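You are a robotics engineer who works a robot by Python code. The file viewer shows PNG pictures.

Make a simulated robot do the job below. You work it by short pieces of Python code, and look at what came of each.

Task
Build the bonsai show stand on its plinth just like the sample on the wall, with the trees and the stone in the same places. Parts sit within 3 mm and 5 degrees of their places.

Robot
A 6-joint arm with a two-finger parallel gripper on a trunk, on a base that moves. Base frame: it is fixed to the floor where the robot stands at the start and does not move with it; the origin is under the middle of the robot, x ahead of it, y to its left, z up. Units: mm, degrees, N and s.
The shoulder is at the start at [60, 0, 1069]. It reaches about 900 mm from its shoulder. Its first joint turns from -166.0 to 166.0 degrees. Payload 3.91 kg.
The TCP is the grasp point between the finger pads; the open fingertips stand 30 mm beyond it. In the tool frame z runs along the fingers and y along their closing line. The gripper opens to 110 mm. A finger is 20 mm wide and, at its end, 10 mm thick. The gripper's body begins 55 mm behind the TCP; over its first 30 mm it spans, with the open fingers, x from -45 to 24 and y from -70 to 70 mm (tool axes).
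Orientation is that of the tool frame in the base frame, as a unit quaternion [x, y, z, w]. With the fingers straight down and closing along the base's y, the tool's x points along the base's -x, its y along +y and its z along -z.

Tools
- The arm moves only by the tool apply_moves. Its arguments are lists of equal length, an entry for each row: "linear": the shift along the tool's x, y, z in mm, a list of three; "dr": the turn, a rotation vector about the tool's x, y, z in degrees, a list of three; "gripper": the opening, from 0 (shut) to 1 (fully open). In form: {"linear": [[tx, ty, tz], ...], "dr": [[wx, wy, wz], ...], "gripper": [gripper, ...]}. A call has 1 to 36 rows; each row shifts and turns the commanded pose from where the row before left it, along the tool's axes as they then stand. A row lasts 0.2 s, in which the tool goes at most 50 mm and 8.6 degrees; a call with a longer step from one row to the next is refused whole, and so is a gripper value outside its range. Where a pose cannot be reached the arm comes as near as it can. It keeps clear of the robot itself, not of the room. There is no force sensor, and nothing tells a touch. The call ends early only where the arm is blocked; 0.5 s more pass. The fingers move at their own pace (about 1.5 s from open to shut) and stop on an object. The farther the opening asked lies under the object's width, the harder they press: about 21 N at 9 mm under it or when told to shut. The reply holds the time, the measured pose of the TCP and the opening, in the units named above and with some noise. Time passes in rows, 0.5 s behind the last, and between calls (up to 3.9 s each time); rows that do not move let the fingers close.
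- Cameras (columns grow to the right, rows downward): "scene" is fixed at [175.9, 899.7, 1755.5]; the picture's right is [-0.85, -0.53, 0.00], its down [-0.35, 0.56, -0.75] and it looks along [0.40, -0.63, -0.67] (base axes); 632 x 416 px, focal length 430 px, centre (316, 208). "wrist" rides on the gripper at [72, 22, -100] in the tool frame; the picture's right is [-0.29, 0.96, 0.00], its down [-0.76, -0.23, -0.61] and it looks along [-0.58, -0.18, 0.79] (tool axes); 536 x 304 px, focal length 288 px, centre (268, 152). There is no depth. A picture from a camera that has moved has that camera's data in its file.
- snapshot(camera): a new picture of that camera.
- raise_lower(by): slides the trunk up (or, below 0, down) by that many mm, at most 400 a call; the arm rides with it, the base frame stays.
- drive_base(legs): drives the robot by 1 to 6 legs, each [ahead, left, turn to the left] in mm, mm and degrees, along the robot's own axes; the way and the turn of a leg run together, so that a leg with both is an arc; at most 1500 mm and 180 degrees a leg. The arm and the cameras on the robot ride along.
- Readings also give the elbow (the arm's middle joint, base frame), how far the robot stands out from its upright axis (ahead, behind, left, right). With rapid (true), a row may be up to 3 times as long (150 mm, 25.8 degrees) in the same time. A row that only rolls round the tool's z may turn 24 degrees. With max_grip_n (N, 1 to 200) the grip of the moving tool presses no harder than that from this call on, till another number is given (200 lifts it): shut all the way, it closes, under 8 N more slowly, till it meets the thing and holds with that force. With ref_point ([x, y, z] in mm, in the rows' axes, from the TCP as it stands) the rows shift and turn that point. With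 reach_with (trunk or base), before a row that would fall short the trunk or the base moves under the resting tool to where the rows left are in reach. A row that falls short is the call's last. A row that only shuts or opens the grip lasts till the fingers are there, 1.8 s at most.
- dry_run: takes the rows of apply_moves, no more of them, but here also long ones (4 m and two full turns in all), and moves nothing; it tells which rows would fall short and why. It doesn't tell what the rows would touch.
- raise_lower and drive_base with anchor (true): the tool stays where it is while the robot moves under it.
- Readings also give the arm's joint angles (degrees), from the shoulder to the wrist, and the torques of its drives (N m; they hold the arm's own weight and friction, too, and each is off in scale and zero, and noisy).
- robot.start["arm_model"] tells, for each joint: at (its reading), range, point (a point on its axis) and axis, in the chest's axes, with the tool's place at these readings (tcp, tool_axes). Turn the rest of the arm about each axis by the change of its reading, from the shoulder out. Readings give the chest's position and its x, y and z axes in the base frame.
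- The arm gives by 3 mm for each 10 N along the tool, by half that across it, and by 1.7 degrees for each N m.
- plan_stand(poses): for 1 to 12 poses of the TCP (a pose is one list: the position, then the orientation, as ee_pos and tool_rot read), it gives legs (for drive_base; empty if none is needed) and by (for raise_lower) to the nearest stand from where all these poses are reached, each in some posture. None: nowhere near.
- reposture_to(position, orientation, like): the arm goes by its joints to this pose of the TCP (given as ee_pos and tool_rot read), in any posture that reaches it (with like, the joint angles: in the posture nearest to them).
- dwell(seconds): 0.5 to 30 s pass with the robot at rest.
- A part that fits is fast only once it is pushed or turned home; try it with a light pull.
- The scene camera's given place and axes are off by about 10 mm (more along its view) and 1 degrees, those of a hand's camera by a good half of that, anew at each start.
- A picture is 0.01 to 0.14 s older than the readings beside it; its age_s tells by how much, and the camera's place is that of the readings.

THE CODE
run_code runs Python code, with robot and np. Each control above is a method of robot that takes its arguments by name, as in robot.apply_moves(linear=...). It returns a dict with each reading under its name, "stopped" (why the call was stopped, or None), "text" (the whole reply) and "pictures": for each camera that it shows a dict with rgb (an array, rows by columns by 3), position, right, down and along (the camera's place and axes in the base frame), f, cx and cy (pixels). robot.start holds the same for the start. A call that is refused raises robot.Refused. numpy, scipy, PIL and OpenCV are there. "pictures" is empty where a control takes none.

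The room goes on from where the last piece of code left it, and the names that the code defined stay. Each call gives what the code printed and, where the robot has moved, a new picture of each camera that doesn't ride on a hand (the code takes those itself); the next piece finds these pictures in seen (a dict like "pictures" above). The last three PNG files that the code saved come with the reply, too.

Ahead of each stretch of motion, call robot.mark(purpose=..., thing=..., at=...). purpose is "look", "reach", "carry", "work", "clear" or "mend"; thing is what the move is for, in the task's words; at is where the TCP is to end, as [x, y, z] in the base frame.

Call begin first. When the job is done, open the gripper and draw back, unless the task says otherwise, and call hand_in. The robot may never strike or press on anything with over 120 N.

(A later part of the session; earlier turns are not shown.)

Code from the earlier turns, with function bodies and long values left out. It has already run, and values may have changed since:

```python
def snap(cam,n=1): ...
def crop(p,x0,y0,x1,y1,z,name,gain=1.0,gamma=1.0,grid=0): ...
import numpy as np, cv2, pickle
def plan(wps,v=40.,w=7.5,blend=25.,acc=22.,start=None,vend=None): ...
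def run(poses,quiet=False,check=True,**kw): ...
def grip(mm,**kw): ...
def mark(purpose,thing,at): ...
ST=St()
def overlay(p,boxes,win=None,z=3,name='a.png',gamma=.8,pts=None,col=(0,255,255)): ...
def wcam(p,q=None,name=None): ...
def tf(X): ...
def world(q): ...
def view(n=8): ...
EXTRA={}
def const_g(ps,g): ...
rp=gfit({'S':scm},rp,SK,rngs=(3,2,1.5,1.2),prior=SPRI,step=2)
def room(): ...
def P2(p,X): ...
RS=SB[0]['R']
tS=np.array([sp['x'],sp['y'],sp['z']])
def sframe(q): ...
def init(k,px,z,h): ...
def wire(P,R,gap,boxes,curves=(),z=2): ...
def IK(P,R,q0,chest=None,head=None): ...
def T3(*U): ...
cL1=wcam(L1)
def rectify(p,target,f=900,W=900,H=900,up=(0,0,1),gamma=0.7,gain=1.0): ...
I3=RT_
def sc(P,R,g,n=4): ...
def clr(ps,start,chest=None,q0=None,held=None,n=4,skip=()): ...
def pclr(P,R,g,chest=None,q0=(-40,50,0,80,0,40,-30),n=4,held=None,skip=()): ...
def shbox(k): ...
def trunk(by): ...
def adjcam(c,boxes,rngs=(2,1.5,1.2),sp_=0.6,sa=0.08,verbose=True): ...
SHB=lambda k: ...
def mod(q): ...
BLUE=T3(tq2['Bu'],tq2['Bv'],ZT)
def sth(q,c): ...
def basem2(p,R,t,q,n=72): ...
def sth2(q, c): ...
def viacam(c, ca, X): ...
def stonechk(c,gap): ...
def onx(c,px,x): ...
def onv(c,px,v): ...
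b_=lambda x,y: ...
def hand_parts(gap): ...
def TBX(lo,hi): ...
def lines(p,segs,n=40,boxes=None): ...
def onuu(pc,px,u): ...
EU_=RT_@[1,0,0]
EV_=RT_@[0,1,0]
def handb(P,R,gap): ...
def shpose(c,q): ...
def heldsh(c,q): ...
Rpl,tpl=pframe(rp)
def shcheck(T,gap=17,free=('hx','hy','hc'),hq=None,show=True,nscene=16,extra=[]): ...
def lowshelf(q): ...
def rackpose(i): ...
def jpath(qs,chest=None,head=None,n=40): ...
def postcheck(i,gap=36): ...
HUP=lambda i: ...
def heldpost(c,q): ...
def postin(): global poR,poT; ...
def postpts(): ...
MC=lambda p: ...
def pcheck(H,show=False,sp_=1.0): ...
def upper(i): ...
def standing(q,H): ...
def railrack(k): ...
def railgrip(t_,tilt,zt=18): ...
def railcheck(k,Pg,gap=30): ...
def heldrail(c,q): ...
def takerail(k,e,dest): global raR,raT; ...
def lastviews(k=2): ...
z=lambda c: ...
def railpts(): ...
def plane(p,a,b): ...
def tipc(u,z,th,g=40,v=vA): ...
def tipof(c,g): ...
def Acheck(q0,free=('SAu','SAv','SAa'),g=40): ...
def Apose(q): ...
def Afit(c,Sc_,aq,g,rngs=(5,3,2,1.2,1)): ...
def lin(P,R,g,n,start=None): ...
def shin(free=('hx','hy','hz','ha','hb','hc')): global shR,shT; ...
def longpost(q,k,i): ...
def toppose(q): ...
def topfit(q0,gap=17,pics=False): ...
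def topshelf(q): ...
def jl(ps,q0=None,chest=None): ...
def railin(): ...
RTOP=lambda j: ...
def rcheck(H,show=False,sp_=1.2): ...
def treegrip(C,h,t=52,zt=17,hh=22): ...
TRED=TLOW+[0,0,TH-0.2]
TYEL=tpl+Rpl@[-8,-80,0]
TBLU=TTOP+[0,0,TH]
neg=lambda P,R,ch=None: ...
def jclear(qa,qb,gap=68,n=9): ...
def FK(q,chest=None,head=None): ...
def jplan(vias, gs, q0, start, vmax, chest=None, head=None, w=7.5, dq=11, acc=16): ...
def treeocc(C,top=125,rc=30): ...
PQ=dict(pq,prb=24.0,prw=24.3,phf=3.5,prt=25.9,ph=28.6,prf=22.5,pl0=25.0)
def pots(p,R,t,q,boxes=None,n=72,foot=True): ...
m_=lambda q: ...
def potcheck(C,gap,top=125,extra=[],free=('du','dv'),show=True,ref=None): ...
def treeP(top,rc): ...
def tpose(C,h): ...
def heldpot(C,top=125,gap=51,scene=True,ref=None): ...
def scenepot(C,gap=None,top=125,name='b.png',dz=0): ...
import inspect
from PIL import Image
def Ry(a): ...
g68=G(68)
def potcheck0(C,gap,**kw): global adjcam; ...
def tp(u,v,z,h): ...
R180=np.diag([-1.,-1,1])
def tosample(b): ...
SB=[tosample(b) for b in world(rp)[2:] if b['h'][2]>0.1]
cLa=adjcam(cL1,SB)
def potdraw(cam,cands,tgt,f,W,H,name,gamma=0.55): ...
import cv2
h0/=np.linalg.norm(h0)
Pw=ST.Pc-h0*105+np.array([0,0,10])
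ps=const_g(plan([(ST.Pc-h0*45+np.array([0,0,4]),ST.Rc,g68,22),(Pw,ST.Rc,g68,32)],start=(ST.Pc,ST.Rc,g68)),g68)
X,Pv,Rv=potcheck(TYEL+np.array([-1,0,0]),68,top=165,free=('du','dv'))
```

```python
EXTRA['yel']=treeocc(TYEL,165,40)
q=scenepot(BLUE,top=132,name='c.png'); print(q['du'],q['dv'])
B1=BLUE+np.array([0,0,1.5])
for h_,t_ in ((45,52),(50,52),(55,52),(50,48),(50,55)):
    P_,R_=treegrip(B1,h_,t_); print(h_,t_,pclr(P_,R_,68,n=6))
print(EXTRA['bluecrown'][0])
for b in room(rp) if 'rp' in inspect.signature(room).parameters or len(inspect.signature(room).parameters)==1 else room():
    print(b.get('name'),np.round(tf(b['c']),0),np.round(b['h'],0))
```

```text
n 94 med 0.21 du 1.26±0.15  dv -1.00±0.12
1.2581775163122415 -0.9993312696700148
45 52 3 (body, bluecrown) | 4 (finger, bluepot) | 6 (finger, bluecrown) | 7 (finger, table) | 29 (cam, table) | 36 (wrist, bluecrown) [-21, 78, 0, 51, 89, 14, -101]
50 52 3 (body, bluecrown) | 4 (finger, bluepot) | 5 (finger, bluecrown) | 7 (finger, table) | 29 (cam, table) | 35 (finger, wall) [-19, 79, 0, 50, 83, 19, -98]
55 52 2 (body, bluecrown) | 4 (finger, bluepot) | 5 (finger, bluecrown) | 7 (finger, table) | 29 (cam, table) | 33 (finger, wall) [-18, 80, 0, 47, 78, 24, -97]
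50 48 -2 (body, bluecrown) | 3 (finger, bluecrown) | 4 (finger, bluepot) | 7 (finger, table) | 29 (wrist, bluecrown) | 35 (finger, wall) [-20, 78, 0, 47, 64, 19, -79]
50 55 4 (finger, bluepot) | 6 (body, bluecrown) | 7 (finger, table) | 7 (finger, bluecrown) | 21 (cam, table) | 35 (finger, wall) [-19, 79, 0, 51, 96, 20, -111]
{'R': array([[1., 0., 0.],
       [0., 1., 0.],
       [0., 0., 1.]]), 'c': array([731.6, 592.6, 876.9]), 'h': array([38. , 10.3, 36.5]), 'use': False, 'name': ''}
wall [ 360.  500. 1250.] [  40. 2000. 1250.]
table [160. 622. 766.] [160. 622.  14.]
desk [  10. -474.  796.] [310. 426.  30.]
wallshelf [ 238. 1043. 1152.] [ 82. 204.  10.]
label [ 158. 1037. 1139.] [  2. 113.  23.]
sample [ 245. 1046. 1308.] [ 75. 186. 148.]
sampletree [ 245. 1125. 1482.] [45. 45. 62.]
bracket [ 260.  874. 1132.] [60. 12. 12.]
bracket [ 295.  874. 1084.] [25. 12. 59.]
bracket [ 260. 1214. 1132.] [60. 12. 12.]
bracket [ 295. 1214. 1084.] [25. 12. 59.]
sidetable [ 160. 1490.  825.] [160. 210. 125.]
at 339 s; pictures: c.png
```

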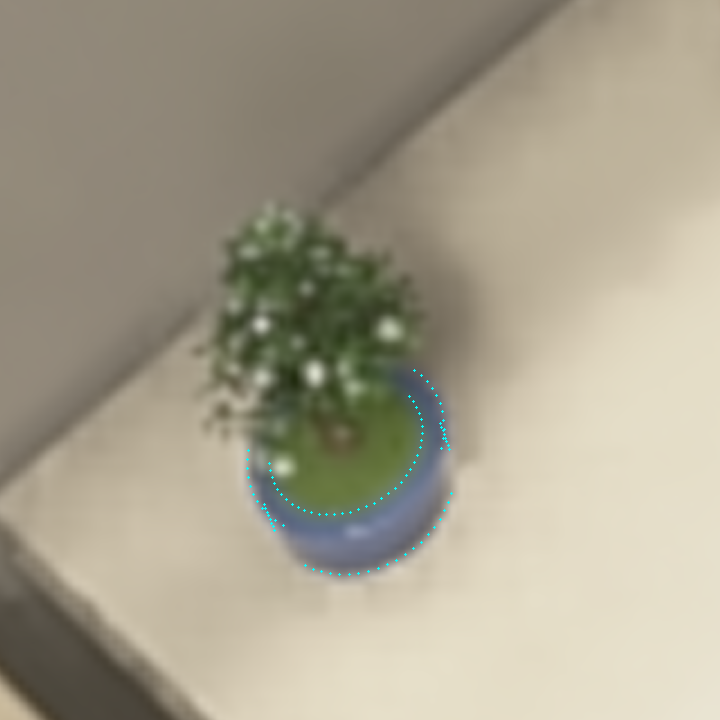

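```python
B1=BLUE+0.6*EU_-0.6*EV_+np.array([0,0,1.5])
PB,RB=treegrip(B1,50,55)
hb=np.array([RB[0,2],RB[1,2],0]);hb/=np.linalg.norm(hb)
def tg(u,v,z,h,t): return (T3(u,v,z),treegrip(B1,h,t)[1])
Pb_pre=PB-75*hb+np.array([0,0,22])
wps=[tg(10,640,858,4,60)+(g68,),tg(15,830,868,20,58)+(g68,),tg(95,1020,860,44,56)+(g68,),(Pb_pre,RB,g68,30)]
ps=const_g(plan(wps,start=(ST.Pc,ST.Rc,g68),blend=60,v=46),g68)
print(len(ps),tf(Pb_pre));jl(ps)
print(clr(ps,(ST.Pc,ST.Rc,g68),n=6))
qq=ST.q
for p_ in ps:
    qq=IK(p_[0],p_[1],qq); qq=qq[0] if isinstance(qq,tuple) else qq
    print(np.round(tf(p_[0])),np.round(qq))
```

```text
17 [ 183.5 1115.4  833.7]
16 row 7/17 (finger, part@96,813,858) | 26 row 16/17 (cam, battens) | 29 row 16/17 (finger, table) | 32 row 16/17 (finger, bluecrown) | 33 row 7/17 (finger, part@143,653,802) | 34 row 12/17 (finger, battens) | q min [-16.  53.  71. -65. -56.   2.   0.] max [ 47.  69. 124. -26. -25.  45.   0.] maxstep [7. 3. 6. 7. 4. 7.]
[ 14. 584. 851.] [ 47.  58.   0. 112. -46. -53.   9.]
[ 12. 615. 855.] [ 43.  57.   0. 115. -43. -54.   6.]
[ 11. 659. 859.] [ 38.  56.   0. 119. -39. -55.   4.]
[ 12. 703. 861.] [ 32.  55.   0. 121. -36. -56.   3.]
[ 13. 747. 864.] [ 25.  54.   0. 123. -32. -56.   2.]
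[ 15. 790. 866.] [ 18.  53.   0. 124. -29. -56.   2.]
[ 21. 833. 867.] [ 11.  53.   0. 123. -26. -54.   2.]
[ 34. 874. 866.] [  5.  53.   0. 119. -26. -50.   4.]
[ 51. 915. 864.] [ -0.  53.   0. 115. -28. -46.   7.]
[ 68. 955. 863.] [ -4.  54.   0. 109. -32. -42.  10.]
[ 86. 995. 860.] [ -8.  56.   0. 103. -37. -38.  15.]
[ 103. 1023.  857.] [-10.  58.   0.  97. -43. -35.  20.]
[ 120. 1046.  852.] [-12.  60.   0.  92. -45. -33.  24.]
[ 138. 1067.  847.] [-13.  62.   0.  86. -49. -30.  29.]
[ 157. 1087.  841.] [-14.  65.   0.  80. -55. -28.  35.]
[ 176. 1107.  836.] [-15.  68.   0.  74. -61. -26.  42.]
[ 183. 1115.  834.] [-16.  69.   0.  71. -65. -25.  45.]
at 339 s; pictures: none, as the robot has not moved
```

```python
mark('reach','green tree',PB)
run(ps)
X,Pv,Rv=potcheck0(B1,68,top=132,free=('du','dv','dz'))
print(tf(X),tf(B1))
Image.fromarray(snap('wrist',4)['rgb'].astype(np.uint8)).resize((1072,608),Image.LANCZOS).save('b.png')
```

```text
t 342.8 P [667.6 533.8 833.3] meas-cmd [ 1.6  0.9 -0.4] [-0. -0.  0.] gap 68.4 q [-15.4  68.9   0.   71.  -64.6 -25.4  45.2] stopped None
n 75 med 0.41 du 2.05±0.44  dv 3.27±0.39  dz -1.96±0.19
pot - given [ 2.   3.3 -2. ]  axis point in tool [-24.2   1.   93.3]  cam-reading [0. 0. 0.]
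[ 242.8 1186.7  777.9] [ 240.8 1183.5  779.9]
at 343 s; pictures: scene, a.png, b.png
```

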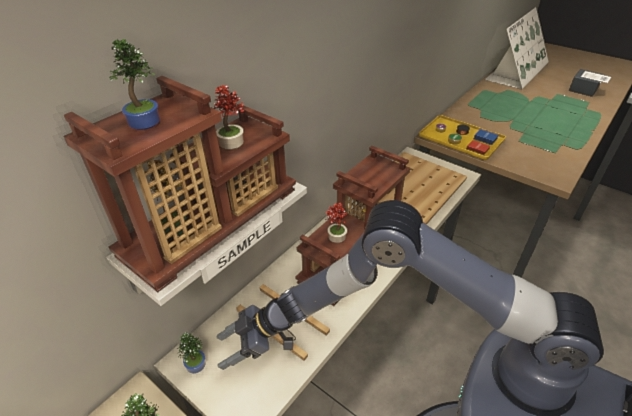

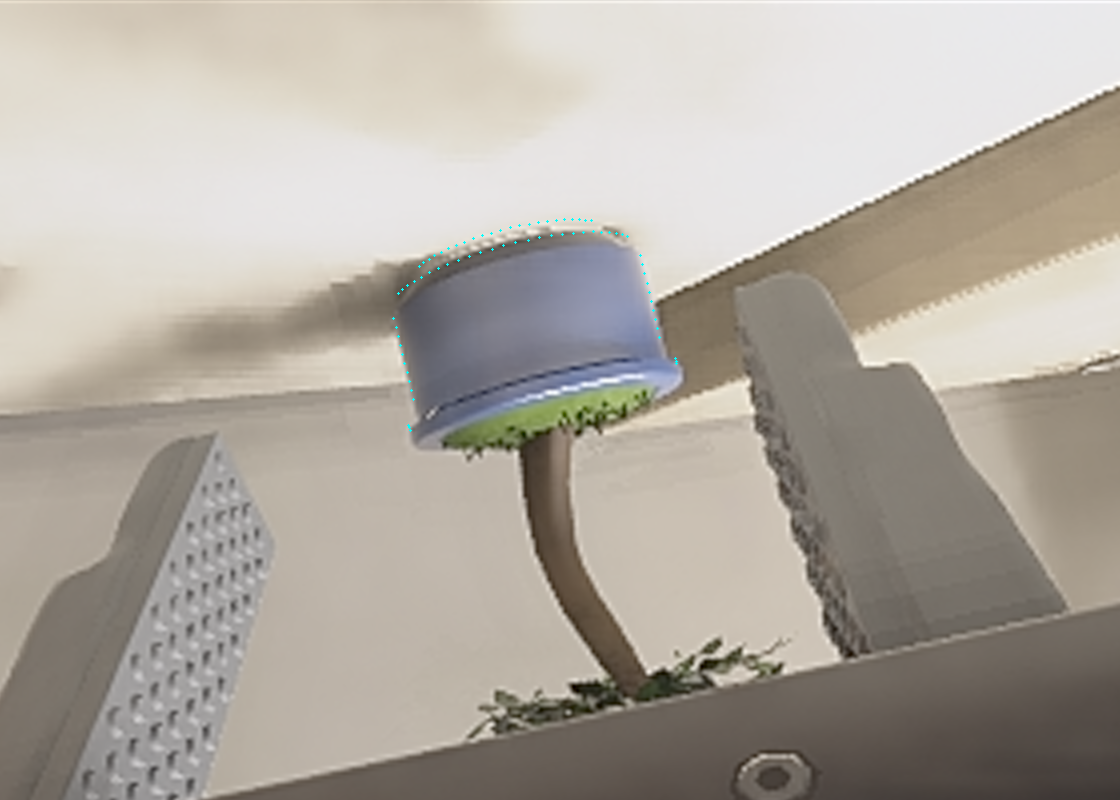

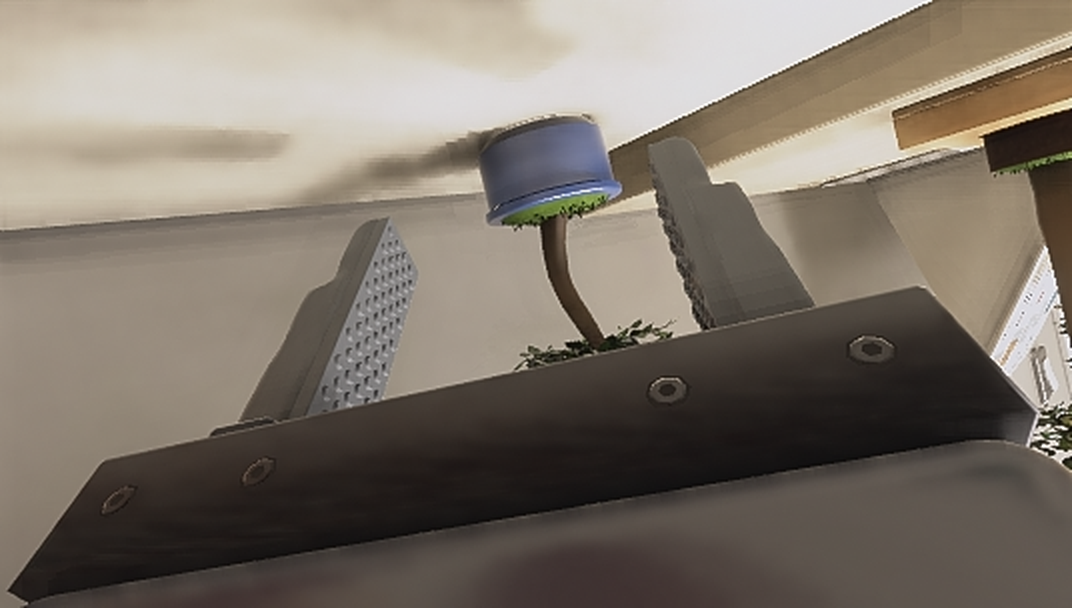

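```python
PB2=PB+1.0*hb
ps=const_g(plan([(PB2-35*hb+np.array([0,0,6]),RB,g68,30),(PB2,RB,g68,16)],start=(ST.Pc,ST.Rc,g68)),g68)
print(len(ps))
mark('reach','green tree',PB2)
run(ps)
X,Pv,Rv=potcheck0(B1,68,top=132,free=('du','dv','dz'))
print(tf(X),tf(B1))
```

```text
5
t 344.9 P [721.  586.6 810.7] meas-cmd [-0.2  1.4 -1. ] [-0. -0.  0.] gap 68.4 q [-18.9  78.8   0.   51.1 -83.3 -20.2  68.1] stopped None
n 72 med 0.18 du -1.07±0.16  dv 1.41±0.13  dz -0.15±0.06
pot - given [-1.1  1.4 -0.1]  axis point in tool [ 0.5  1.  15.3]  cam-reading [0. 0. 0.]
[ 239.7 1184.9  779.8] [ 240.8 1183.5  779.9]
at 345 s; pictures: scene, a.png
```

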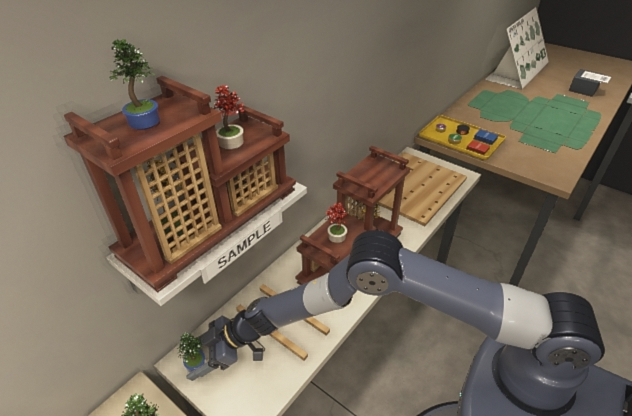

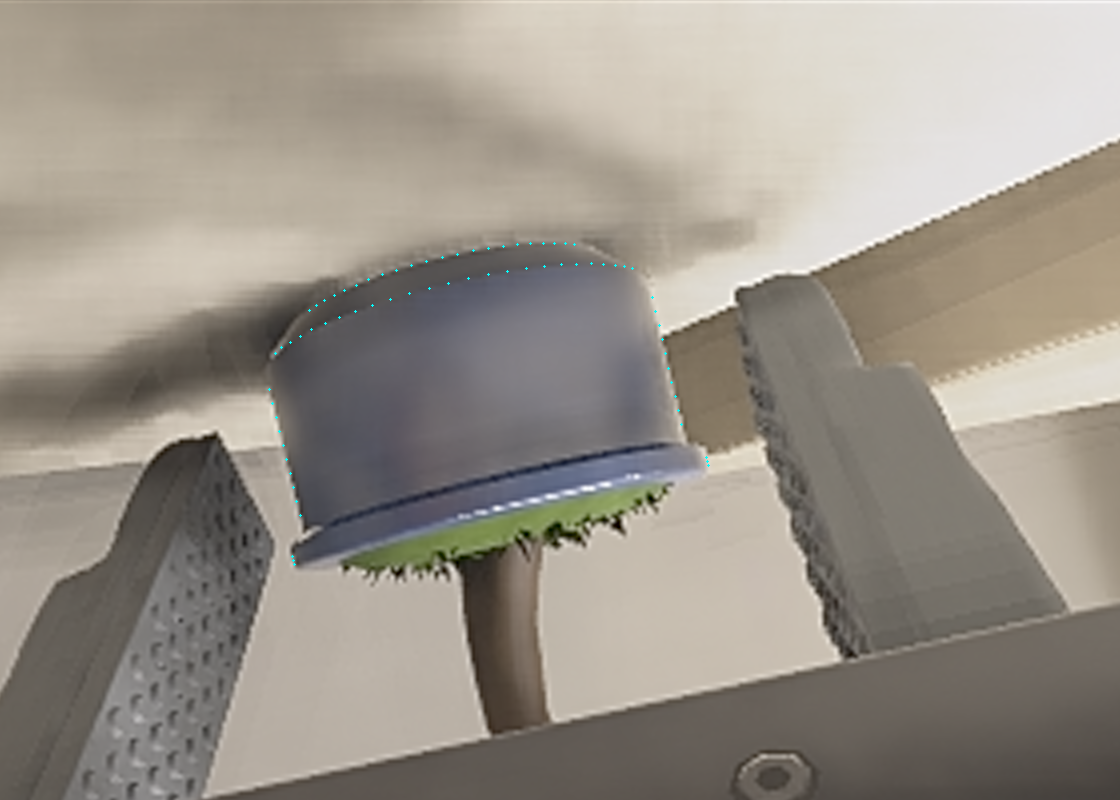

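```python
mark('reach','green tree',ST.Pc)
Xo=X.copy()
grip(0)
X,Pv,Rv=potcheck0(Xo-1.3*RB[:,1]+0.5*hb,51,top=132,free=('du','dv','dz'))
trT=Rv.T@(X-Pv); trR=Rv.T@I3; Rh0=I3@trR.T; print(trT)
for k in ('bluepot','bluecrown'): EXTRA.pop(k,None)
mark('carry','green tree',ST.Pc+np.array([0,0,14]))
run(lin(ST.Pc+np.array([0,0,14]),ST.Rc,0,3))
X,Pv,Rv=potcheck0(ST.P+ST.R@trT,51,top=132,free=('du','dv','dz'))
print(Rv.T@(X-Pv),tf(X))
```

```text
t 346.0 P [721.2 586.3 811.7] meas-cmd [0.  1.1 0. ] [-0.1  0.2  0.2] gap 50.5 q [-18.9  78.9   0.   50.8 -84.5 -20.1  69.3] stopped None
n 71 med 0.15 du -0.59±0.17  dv -1.60±0.14  dz 0.94±0.07
pot - given [-0.6 -1.6  0.9]  axis point in tool [ 0.7 -0.  14.3]  cam-reading [-0. -0.  0.]
[18.7 -0.  27. ]
t 347.1 P [722.6 586.3 824.6] meas-cmd [ 1.4  1.1 -1.1] [-0.1  0.2  0.2] gap 50.5 q [-19.   77.1   0.   52.  -86.4 -19.9  71.4] stopped None
n 70 med 0.14 du -0.41±0.17  dv 0.38±0.14  dz -0.04±0.07
pot - given [-0.4  0.4 -0. ]  axis point in tool [ 0.7 -0.  14.3]  cam-reading [0. 0. 0.]
[18.7 -0.  27. ] [ 240.6 1183.8  793.7]
at 347 s; pictures: scene, a.png
```

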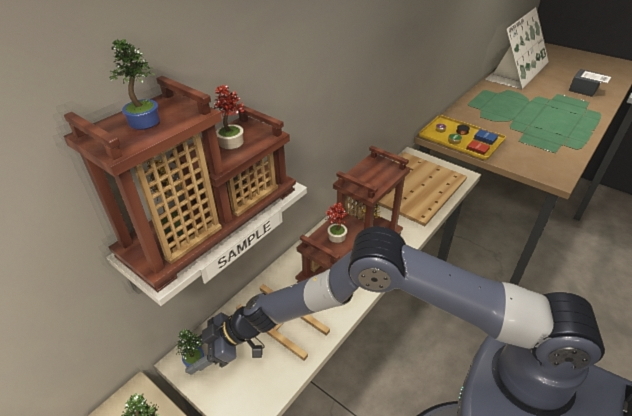

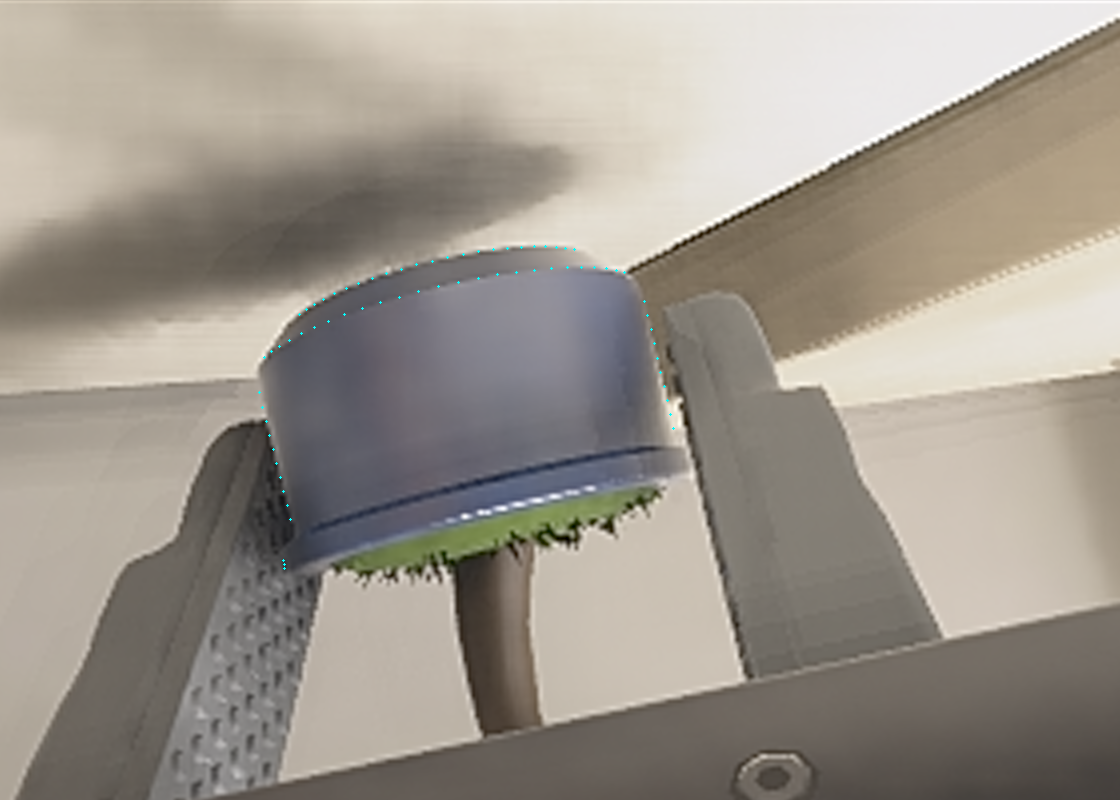

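```python
ub,vb_,zb=tf(TBLU)
wps=[tp(205,1140,850,-2)+(0,32),tp(62,930,975,-20)+(0,),tp(42,770,1050,-33)+(0,),tp(45,620,1072,-43)+(0,),tp(112,vb_+2,1064,-46)+(0,26),tp(ub,vb_,zb+8,-46)+(0,15)]
ps=const_g(plan(wps,start=(ST.Pc,ST.Rc,0),blend=55,v=42),0)
print(len(ps)); jl(ps)
print(clr(ps,(ST.Pc,ST.Rc,0),held=treeP(135,42),n=8))
qq=ST.q
for p_ in ps:
    qq=IK(p_[0],p_[1],qq); qq=qq[0] if isinstance(qq,tuple) else qq
    print(np.round(tf(p_[0])),np.round(qq))
Pp,Rp_=tpose(TBLU,-46)
print(pclr(Pp,Rp_,68,n=6))
```

```text
24
8 row 23/24 (held, part@143,573,1034) | 9 row 17/24 (held, part@143,653,1068) | 13 row 23/24 (finger, part@143,573,1034) | 16 row 17/24 (held, part@95,653,1053) | 19 row 0/24 (held, table) | 19 row 18/24 (finger, part@143,653,1068) | 24 row 0/24 (finger, table) | 25 row 23/24 (body, part@143,493,1068) | q min [ -19.   12.   56. -109.  -34.   33.    0.] max [ 41.  75. 118. -48. -20.  89.   0.] maxstep [ 6.  6.  8. 11.  3. 10.]
[ 227. 1167.  835.] [-19.  75.   0.  56. -82. -20.  67.]
[ 213. 1151.  856.] [-18.  70.   0.  62. -78. -20.  62.]
[ 199. 1132.  876.] [-17.  65.   0.  69. -74. -21.  58.]
[ 180. 1107.  896.] [-16.  60.   0.  77. -66. -21.  50.]
[ 159. 1077.  914.] [-14.  54.   0.  85. -58. -22.  43.]
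[ 138. 1047.  932.] [-13.  49.   0.  92. -53. -22.  38.]
[ 117. 1017.  950.] [-10.  44.   0.  99. -49. -23.  35.]
[ 96. 987. 968.] [ -8.  38.   0. 105. -48. -23.  33.]
[ 75. 956. 987.] [ -5.  33.   0. 110. -48. -23.  33.]
[  58.  924. 1004.] [ -2.  27.   0. 115. -52. -23.  37.]
[  48.  890. 1022.] [  3.  23.   0. 117. -59. -23.  43.]
[  43.  853. 1040.] [  8.  19.   0. 118. -69. -23.  52.]
[  38.  816. 1057.] [ 14.  15.   0. 118. -80. -24.  61.]
[  34.  779. 1073.] [ 20.  13.   0. 117. -89. -25.  69.]
[  32.  740. 1084.] [ 26.  12.   0. 115. -96. -28.  75.]
[  32.  699. 1091.] [  32.   13.    0.  113. -100.  -31.   78.]
[  33.  659. 1097.] [  37.   14.    0.  110. -103.  -33.   80.]
[  41.  626. 1100.] [  40.   16.    0.  106. -105.  -34.   82.]
[  54.  607. 1100.] [  41.   19.    0.  103. -107.  -34.   83.]
[  73.  593. 1098.] [  41.   22.    0.   99. -108.  -33.   85.]
[  95.  579. 1095.] [  41.   26.    0.   95. -109.  -32.   87.]
[ 109.  575. 1091.] [  40.   28.    0.   92. -109.  -32.   88.]
[ 123.  573. 1086.] [  39.   30.    0.   90. -109.  -31.   89.]
[ 133.  573. 1082.] [  38.   32.    0.   89. -109.  -31.   89.]
5 (finger, part@143,573,1034) | 20 (body, part@143,493,1068) | 23 (finger, part@143,493,1068) | 26 (finger, part@143,653,1068) | 29 (finger, part@95,493,1053) | 29 (body, part@95,493,1053) [38, 32, 0, 89, -107, -30, 87]
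at 347 s; pictures: none, as the robot has not moved
```

```python
wps=[tp(205,1140,850,-2)+(0,32),tp(62,930,975,-20)+(0,),tp(38,770,1052,-33)+(0,),tp(36,605,1076,-43)+(0,),tp(112,vb_+1,1064,-46)+(0,26),tp(ub,vb_,zb+9,-46)+(0,15)]
ps=const_g(plan(wps,start=(ST.Pc,ST.Rc,0),blend=55,v=42),0)
print(len(ps),clr(ps,(ST.Pc,ST.Rc,0),held=treeP(135,42),n=5))
mark('carry','green tree',Pp)
run(ps)
e=heldpot(TBLU+np.array([0,0,9]),top=132)
```

```text
24 9 row 23/24 (held, part@143,573,1034) | 14 row 23/24 (finger, part@143,573,1034) | 19 row 17/24 (held, part@143,653,1068) | 19 row 0/24 (held, table) | 24 row 0/24 (finger, table) | q min [ -19.   11.   56. -109.  -36.   33.    0.] max [ 43.  75. 118. -48. -20.  89.   0.] maxstep [ 6.  6.  8. 11.  3. 10.]
t 352.8 P [ 557.1   -1.3 1081.5] meas-cmd [ 2.2 -0.4 -1.1] [0.  0.4 0.4] gap 50.6 q [  38.1   31.8    0.    87.9 -110.3  -30.8   90.4] stopped None
n 74 med 0.15 du 0.42±0.15  dv 0.30±0.13  dz -0.11±0.06
pot - target: reading [ 2.4 -0.5 -1.2] camera [ 1.9  0.1 -1.9] lean 0.48
n 34 med 0.19 du 2.73±0.26  dv -1.38±0.49
at 353 s; pictures: scene, a.png, b.png
```

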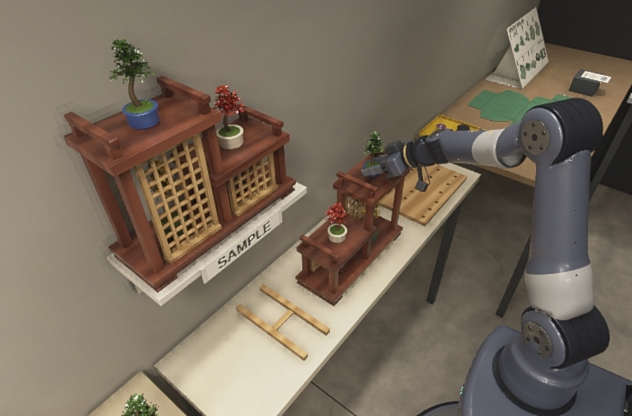

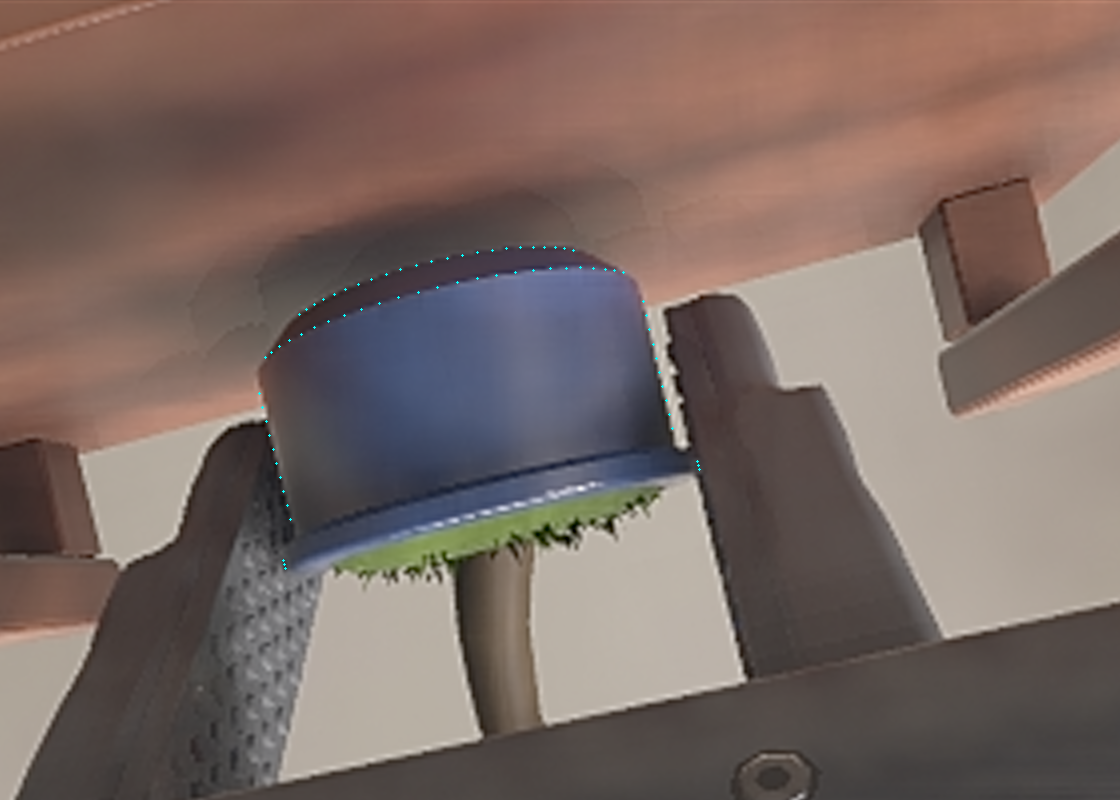

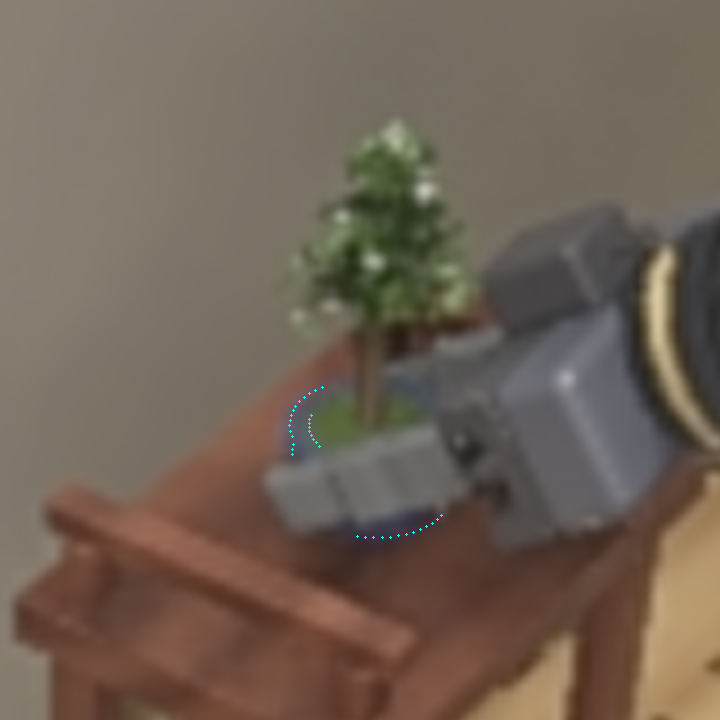

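```python
Pn=ST.Pc-1.6*EU_+0.1*EV_+np.array([0,0,-5.0])
mark('carry','green tree',Pn+np.array([0,0,-2.5]))
run(lin(Pn,ST.Rc,0,3))
e=heldpot(TBLU,top=132)
```

```text
t 353.7 P [ 554.3    0.2 1076.6] meas-cmd [ 1.   0.8 -1. ] [0.2 0.3 0.5] gap 50.6 q [  38.1   32.     0.    88.8 -108.6  -30.5   88.5] stopped None
n 73 med 0.15 du 0.44±0.15  dv 0.33±0.13  dz -0.12±0.06
pot - target: reading [0.1 0.9 2.9] camera [-0.5  1.   1.6] lean 0.56
n 38 med 0.22 du 0.45±0.25  dv -0.15±0.45
at 354 s; pictures: scene, a.png, b.png
```

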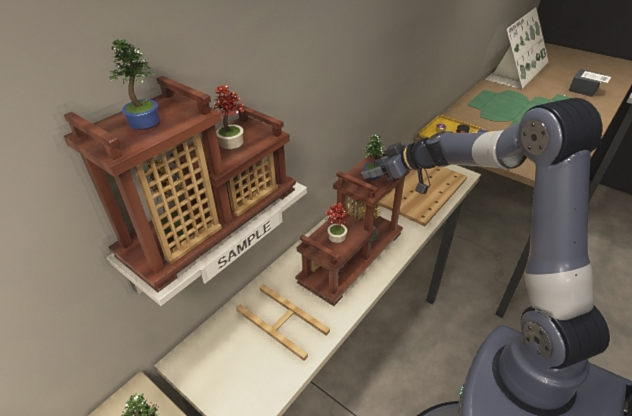

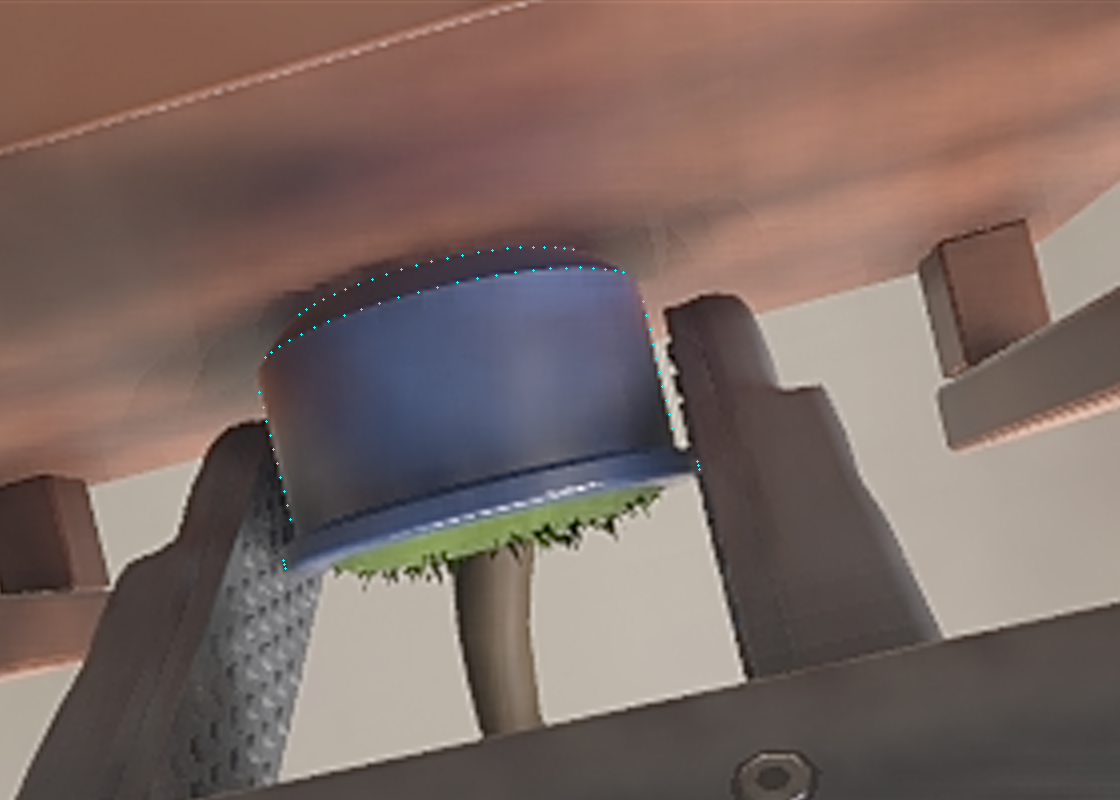

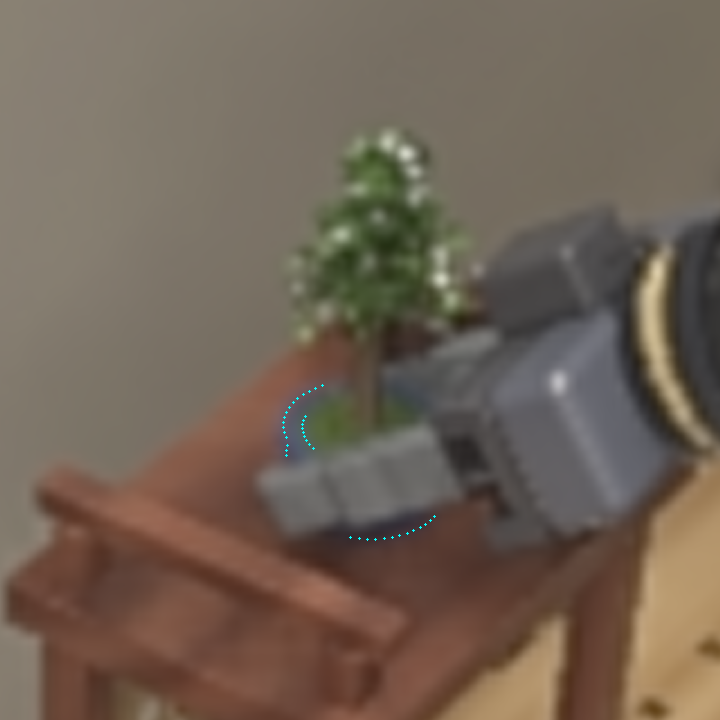

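```python
Pn=ST.Pc+0.1*EU_-0.5*EV_+np.array([0,0,-2.5])
mark('carry','green tree',Pn)
run(lin(Pn,ST.Rc,0,3))
e=heldpot(TBLU,top=132)
```

```text
t 354.6 P [ 555.8   -1.1 1074.5] meas-cmd [ 2.5  0.  -0.6] [-0.1  0.3  0.6] gap 50.6 q [  38.2   32.2    0.    88.7 -107.9  -30.5   87.6] stopped None
n 74 med 0.17 du 0.46±0.15  dv 0.32±0.13  dz -0.12±0.06
pot - target: reading [1.  0.2 1.2] camera [-0.5  0.2  0.5] lean 0.16
n 37 med 0.25 du 0.88±0.25  dv -0.71±0.46
at 355 s; pictures: scene, a.png, b.png
```

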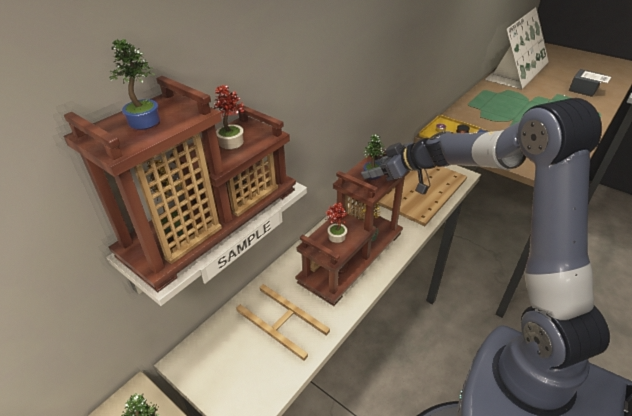

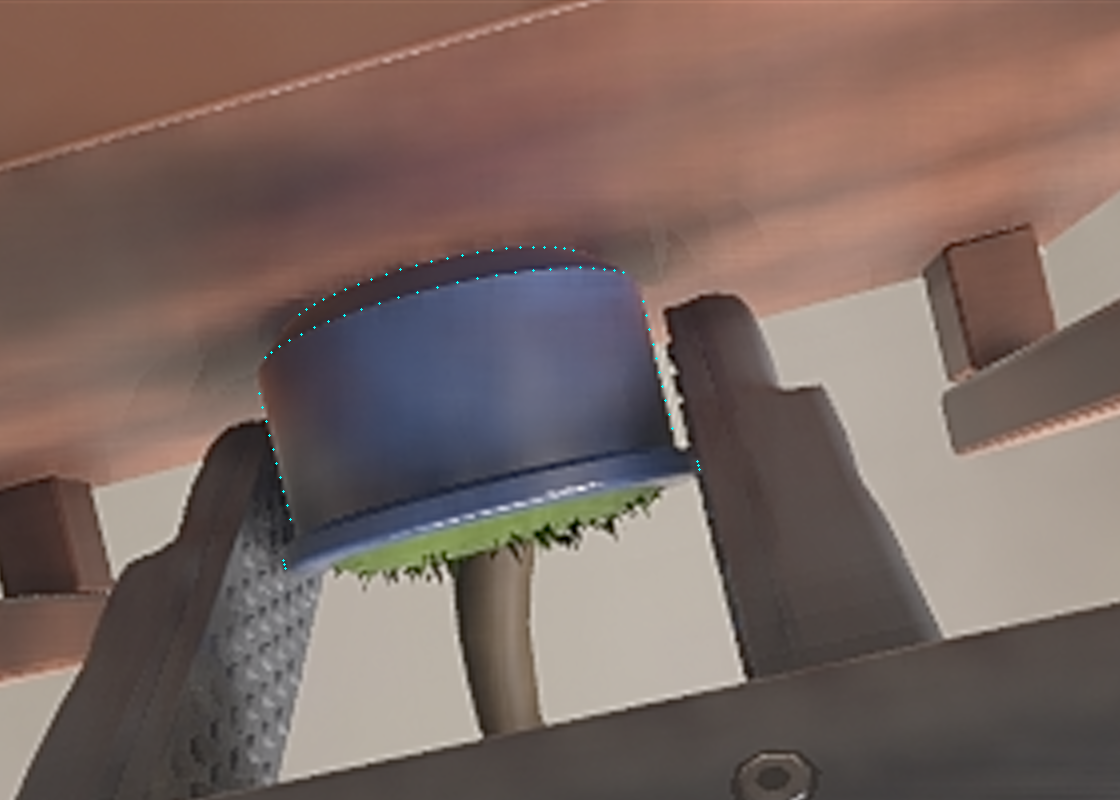

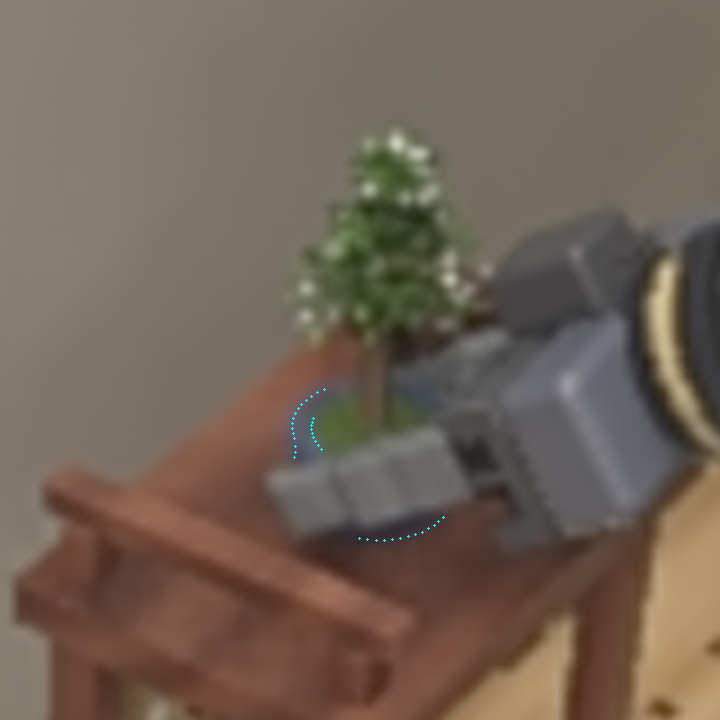

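```python
h0=np.array([ST.Rc[0,2],ST.Rc[1,2],0]);h0/=np.linalg.norm(h0)
Pw=ST.Pc-h0*165+np.array([0,0,20])
ps=const_g(plan([(ST.Pc-h0*45+np.array([0,0,6]),ST.Rc,g68,22),(Pw,ST.Rc,g68,38)],start=(ST.Pc,ST.Rc,g68)),g68)
print(len(ps),clr(ps,(ST.Pc,ST.Rc,g68)))
mark('clear','green tree',Pw)
grip(68)
run(ps)
X,Pv,Rv=potcheck(TBLU,68,top=132,free=('du','dv','dz'));print(tf(X)-tf(TBLU))
q=scenepot(TRED); print('red',q['du'],q['dv'])
q=scenepot(TBLU,top=132); print('green',q['du'],q['dv'])
SF=snap('scene',24)
crop(SF,280,120,420,315,5,'c.png',gamma=0.75)
```

```text
7 7 row 0/7 (finger, part@143,573,1034) | 20 row 2/7 (finger, part@143,493,1068) | 22 row 0/7 (body, part@143,493,1068) | 22 row 2/7 (finger, part@95,493,1053) | q min [  39.   14.   91. -107.  -43.   75.    0.] max [  56.   31.  110. -105.  -31.   86.    0.] maxstep [4. 4. 5. 1. 3. 3.]
t 355.2 P [ 555.6   -1.9 1074. ] meas-cmd [ 2.3 -0.8 -1.1] [-0.   0.2 -0. ] gap 68.4 q [  38.1   32.2    0.    89.  -107.5  -29.9   87.5] stopped None
t 357.6 P [ 391.5    4.6 1094.9] meas-cmd [ 3.  -1.2 -0.2] [-0.1  0.2 -0.2] gap 68.4 q [  55.2   14.7    0.   109.8 -106.8  -42.8   75. ] stopped None
n 76 med 0.14 du 2.05±0.84  dv -0.02±0.07  dz -0.13±0.17
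pot - given [ 2.  -0.  -0.1]  axis point in tool [-78.3   0.9 160.5]  cam-reading [-0.4  0.7 -1.9]
[ 2.1 -0.  -0.1]
n 101 med 0.12 du 1.91±0.15  dv -0.21±0.17
red 1.9101308660855847 -0.21389933025120744
n 103 med 0.22 du 1.39±0.19  dv -1.71±0.22
green 1.3923206214328163 -1.7103300112950441
at 358 s; pictures: scene, a.png, b.png, c.png
```

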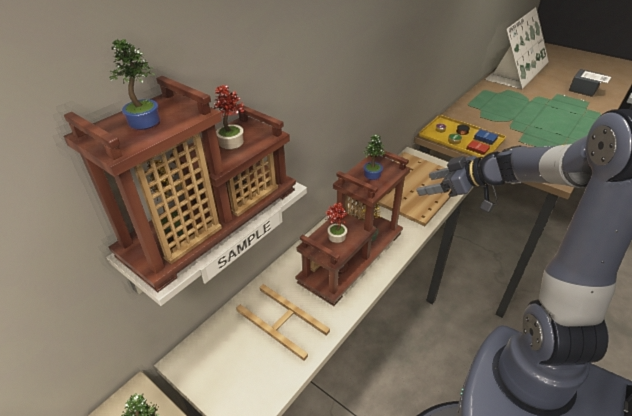

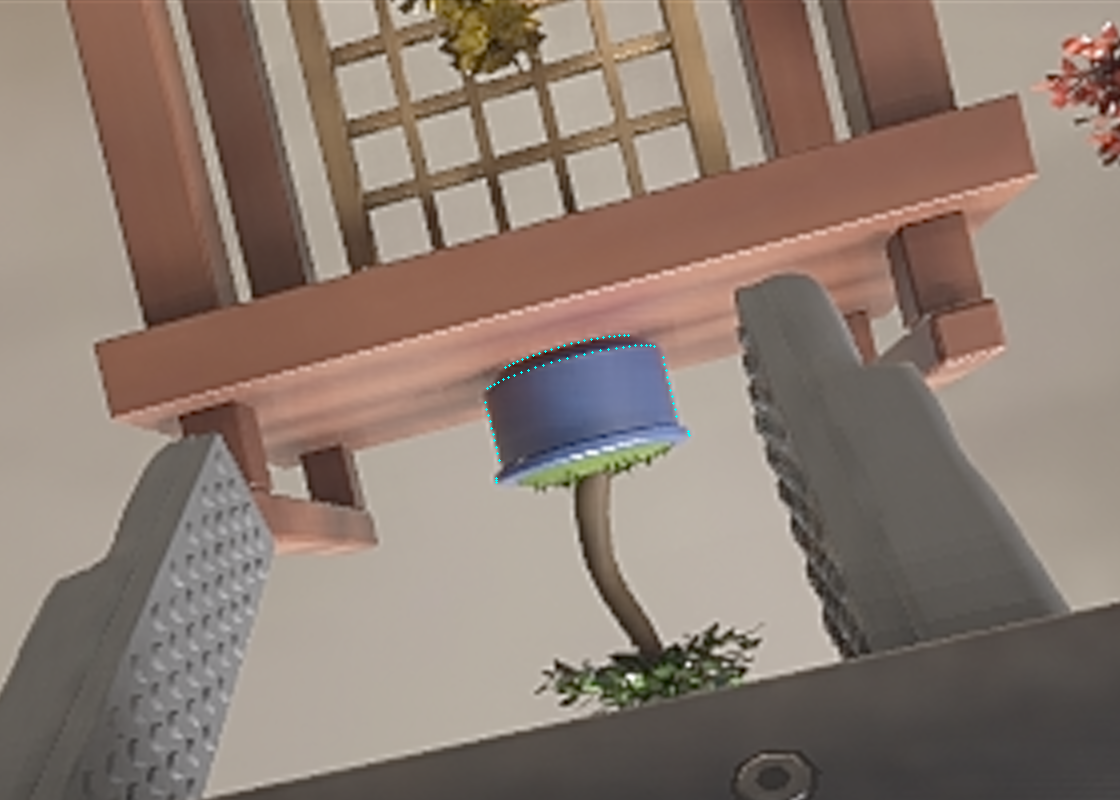

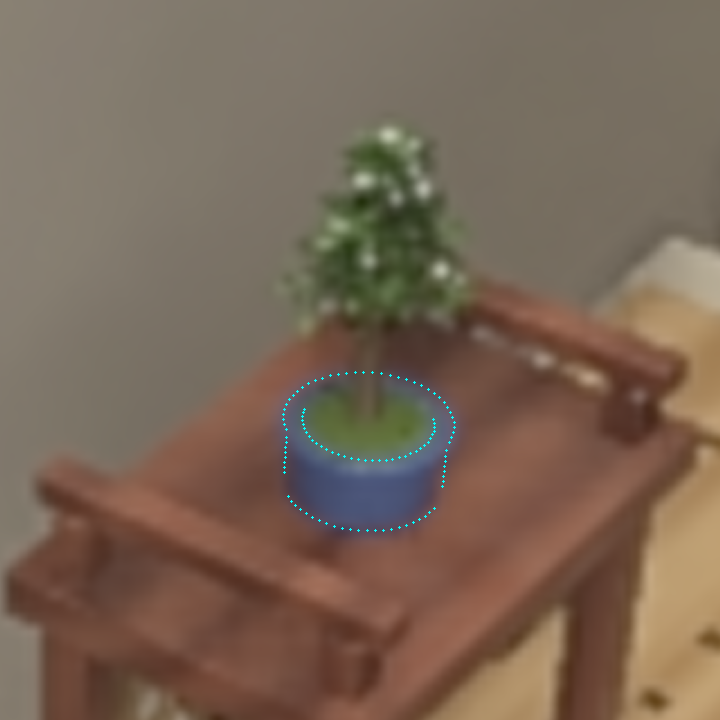

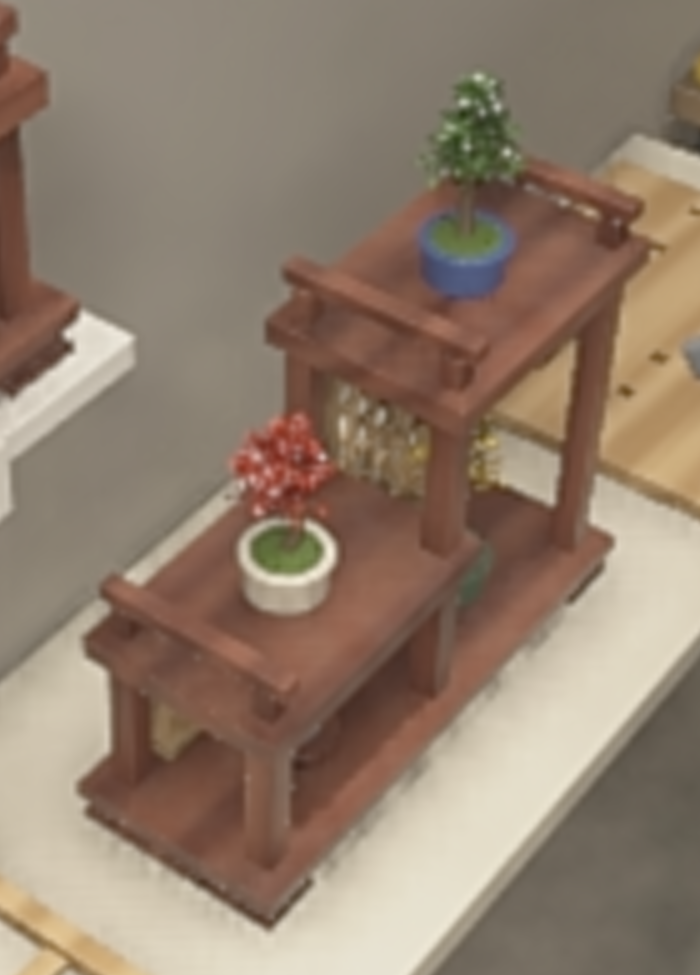

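```python
try:
    X,Pv,Rv=potcheck(TRED,68,top=125,free=('du','dv'),show=False);print('red',tf(X)-tf(TRED))
    X,Pv,Rv=potcheck(TRED,68,top=125,free=('du','dz'),show=False);print('red',tf(X)-tf(TRED))
except Exception as ex: print(ex)
cv_=wcam(view(8)) if True else None
try:
    ca_=adjcam(cv_,world(rp))
    overlay(ca_,world(rp)[2:],win=(100,0,536,200),z=3,name='a.png')
except Exception as ex:
    import traceback;traceback.print_exc()
s0=robot.start['pictures']['scene']['rgb'].astype(np.uint8)
im=np.vstack([s0,np.clip(SF['rgb'],0,255).astype(np.uint8)])
Image.fromarray(im).resize((1264,1664),Image.LANCZOS).save('b.png')
```

```text
pot - given [0. 0. 0.]  axis point in tool [ 12.  160.8 235.1]  cam-reading [-0.4  0.7 -1.9]
red [0. 0. 0.]
pot - given [0. 0. 0.]  axis point in tool [ 12.  160.8 235.1]  cam-reading [-0.4  0.7 -1.9]
red [0. 0. 0.]
n [700] med [0.3]
cx_=-0.29(0.11)  cy_=0.57(0.18)  cz_=-2.05(0.14)  ca=-0.10(0.02)  cb=-0.07(0.03)  cc=0.04(0.03)
at 358 s; pictures: a.png, b.png
```

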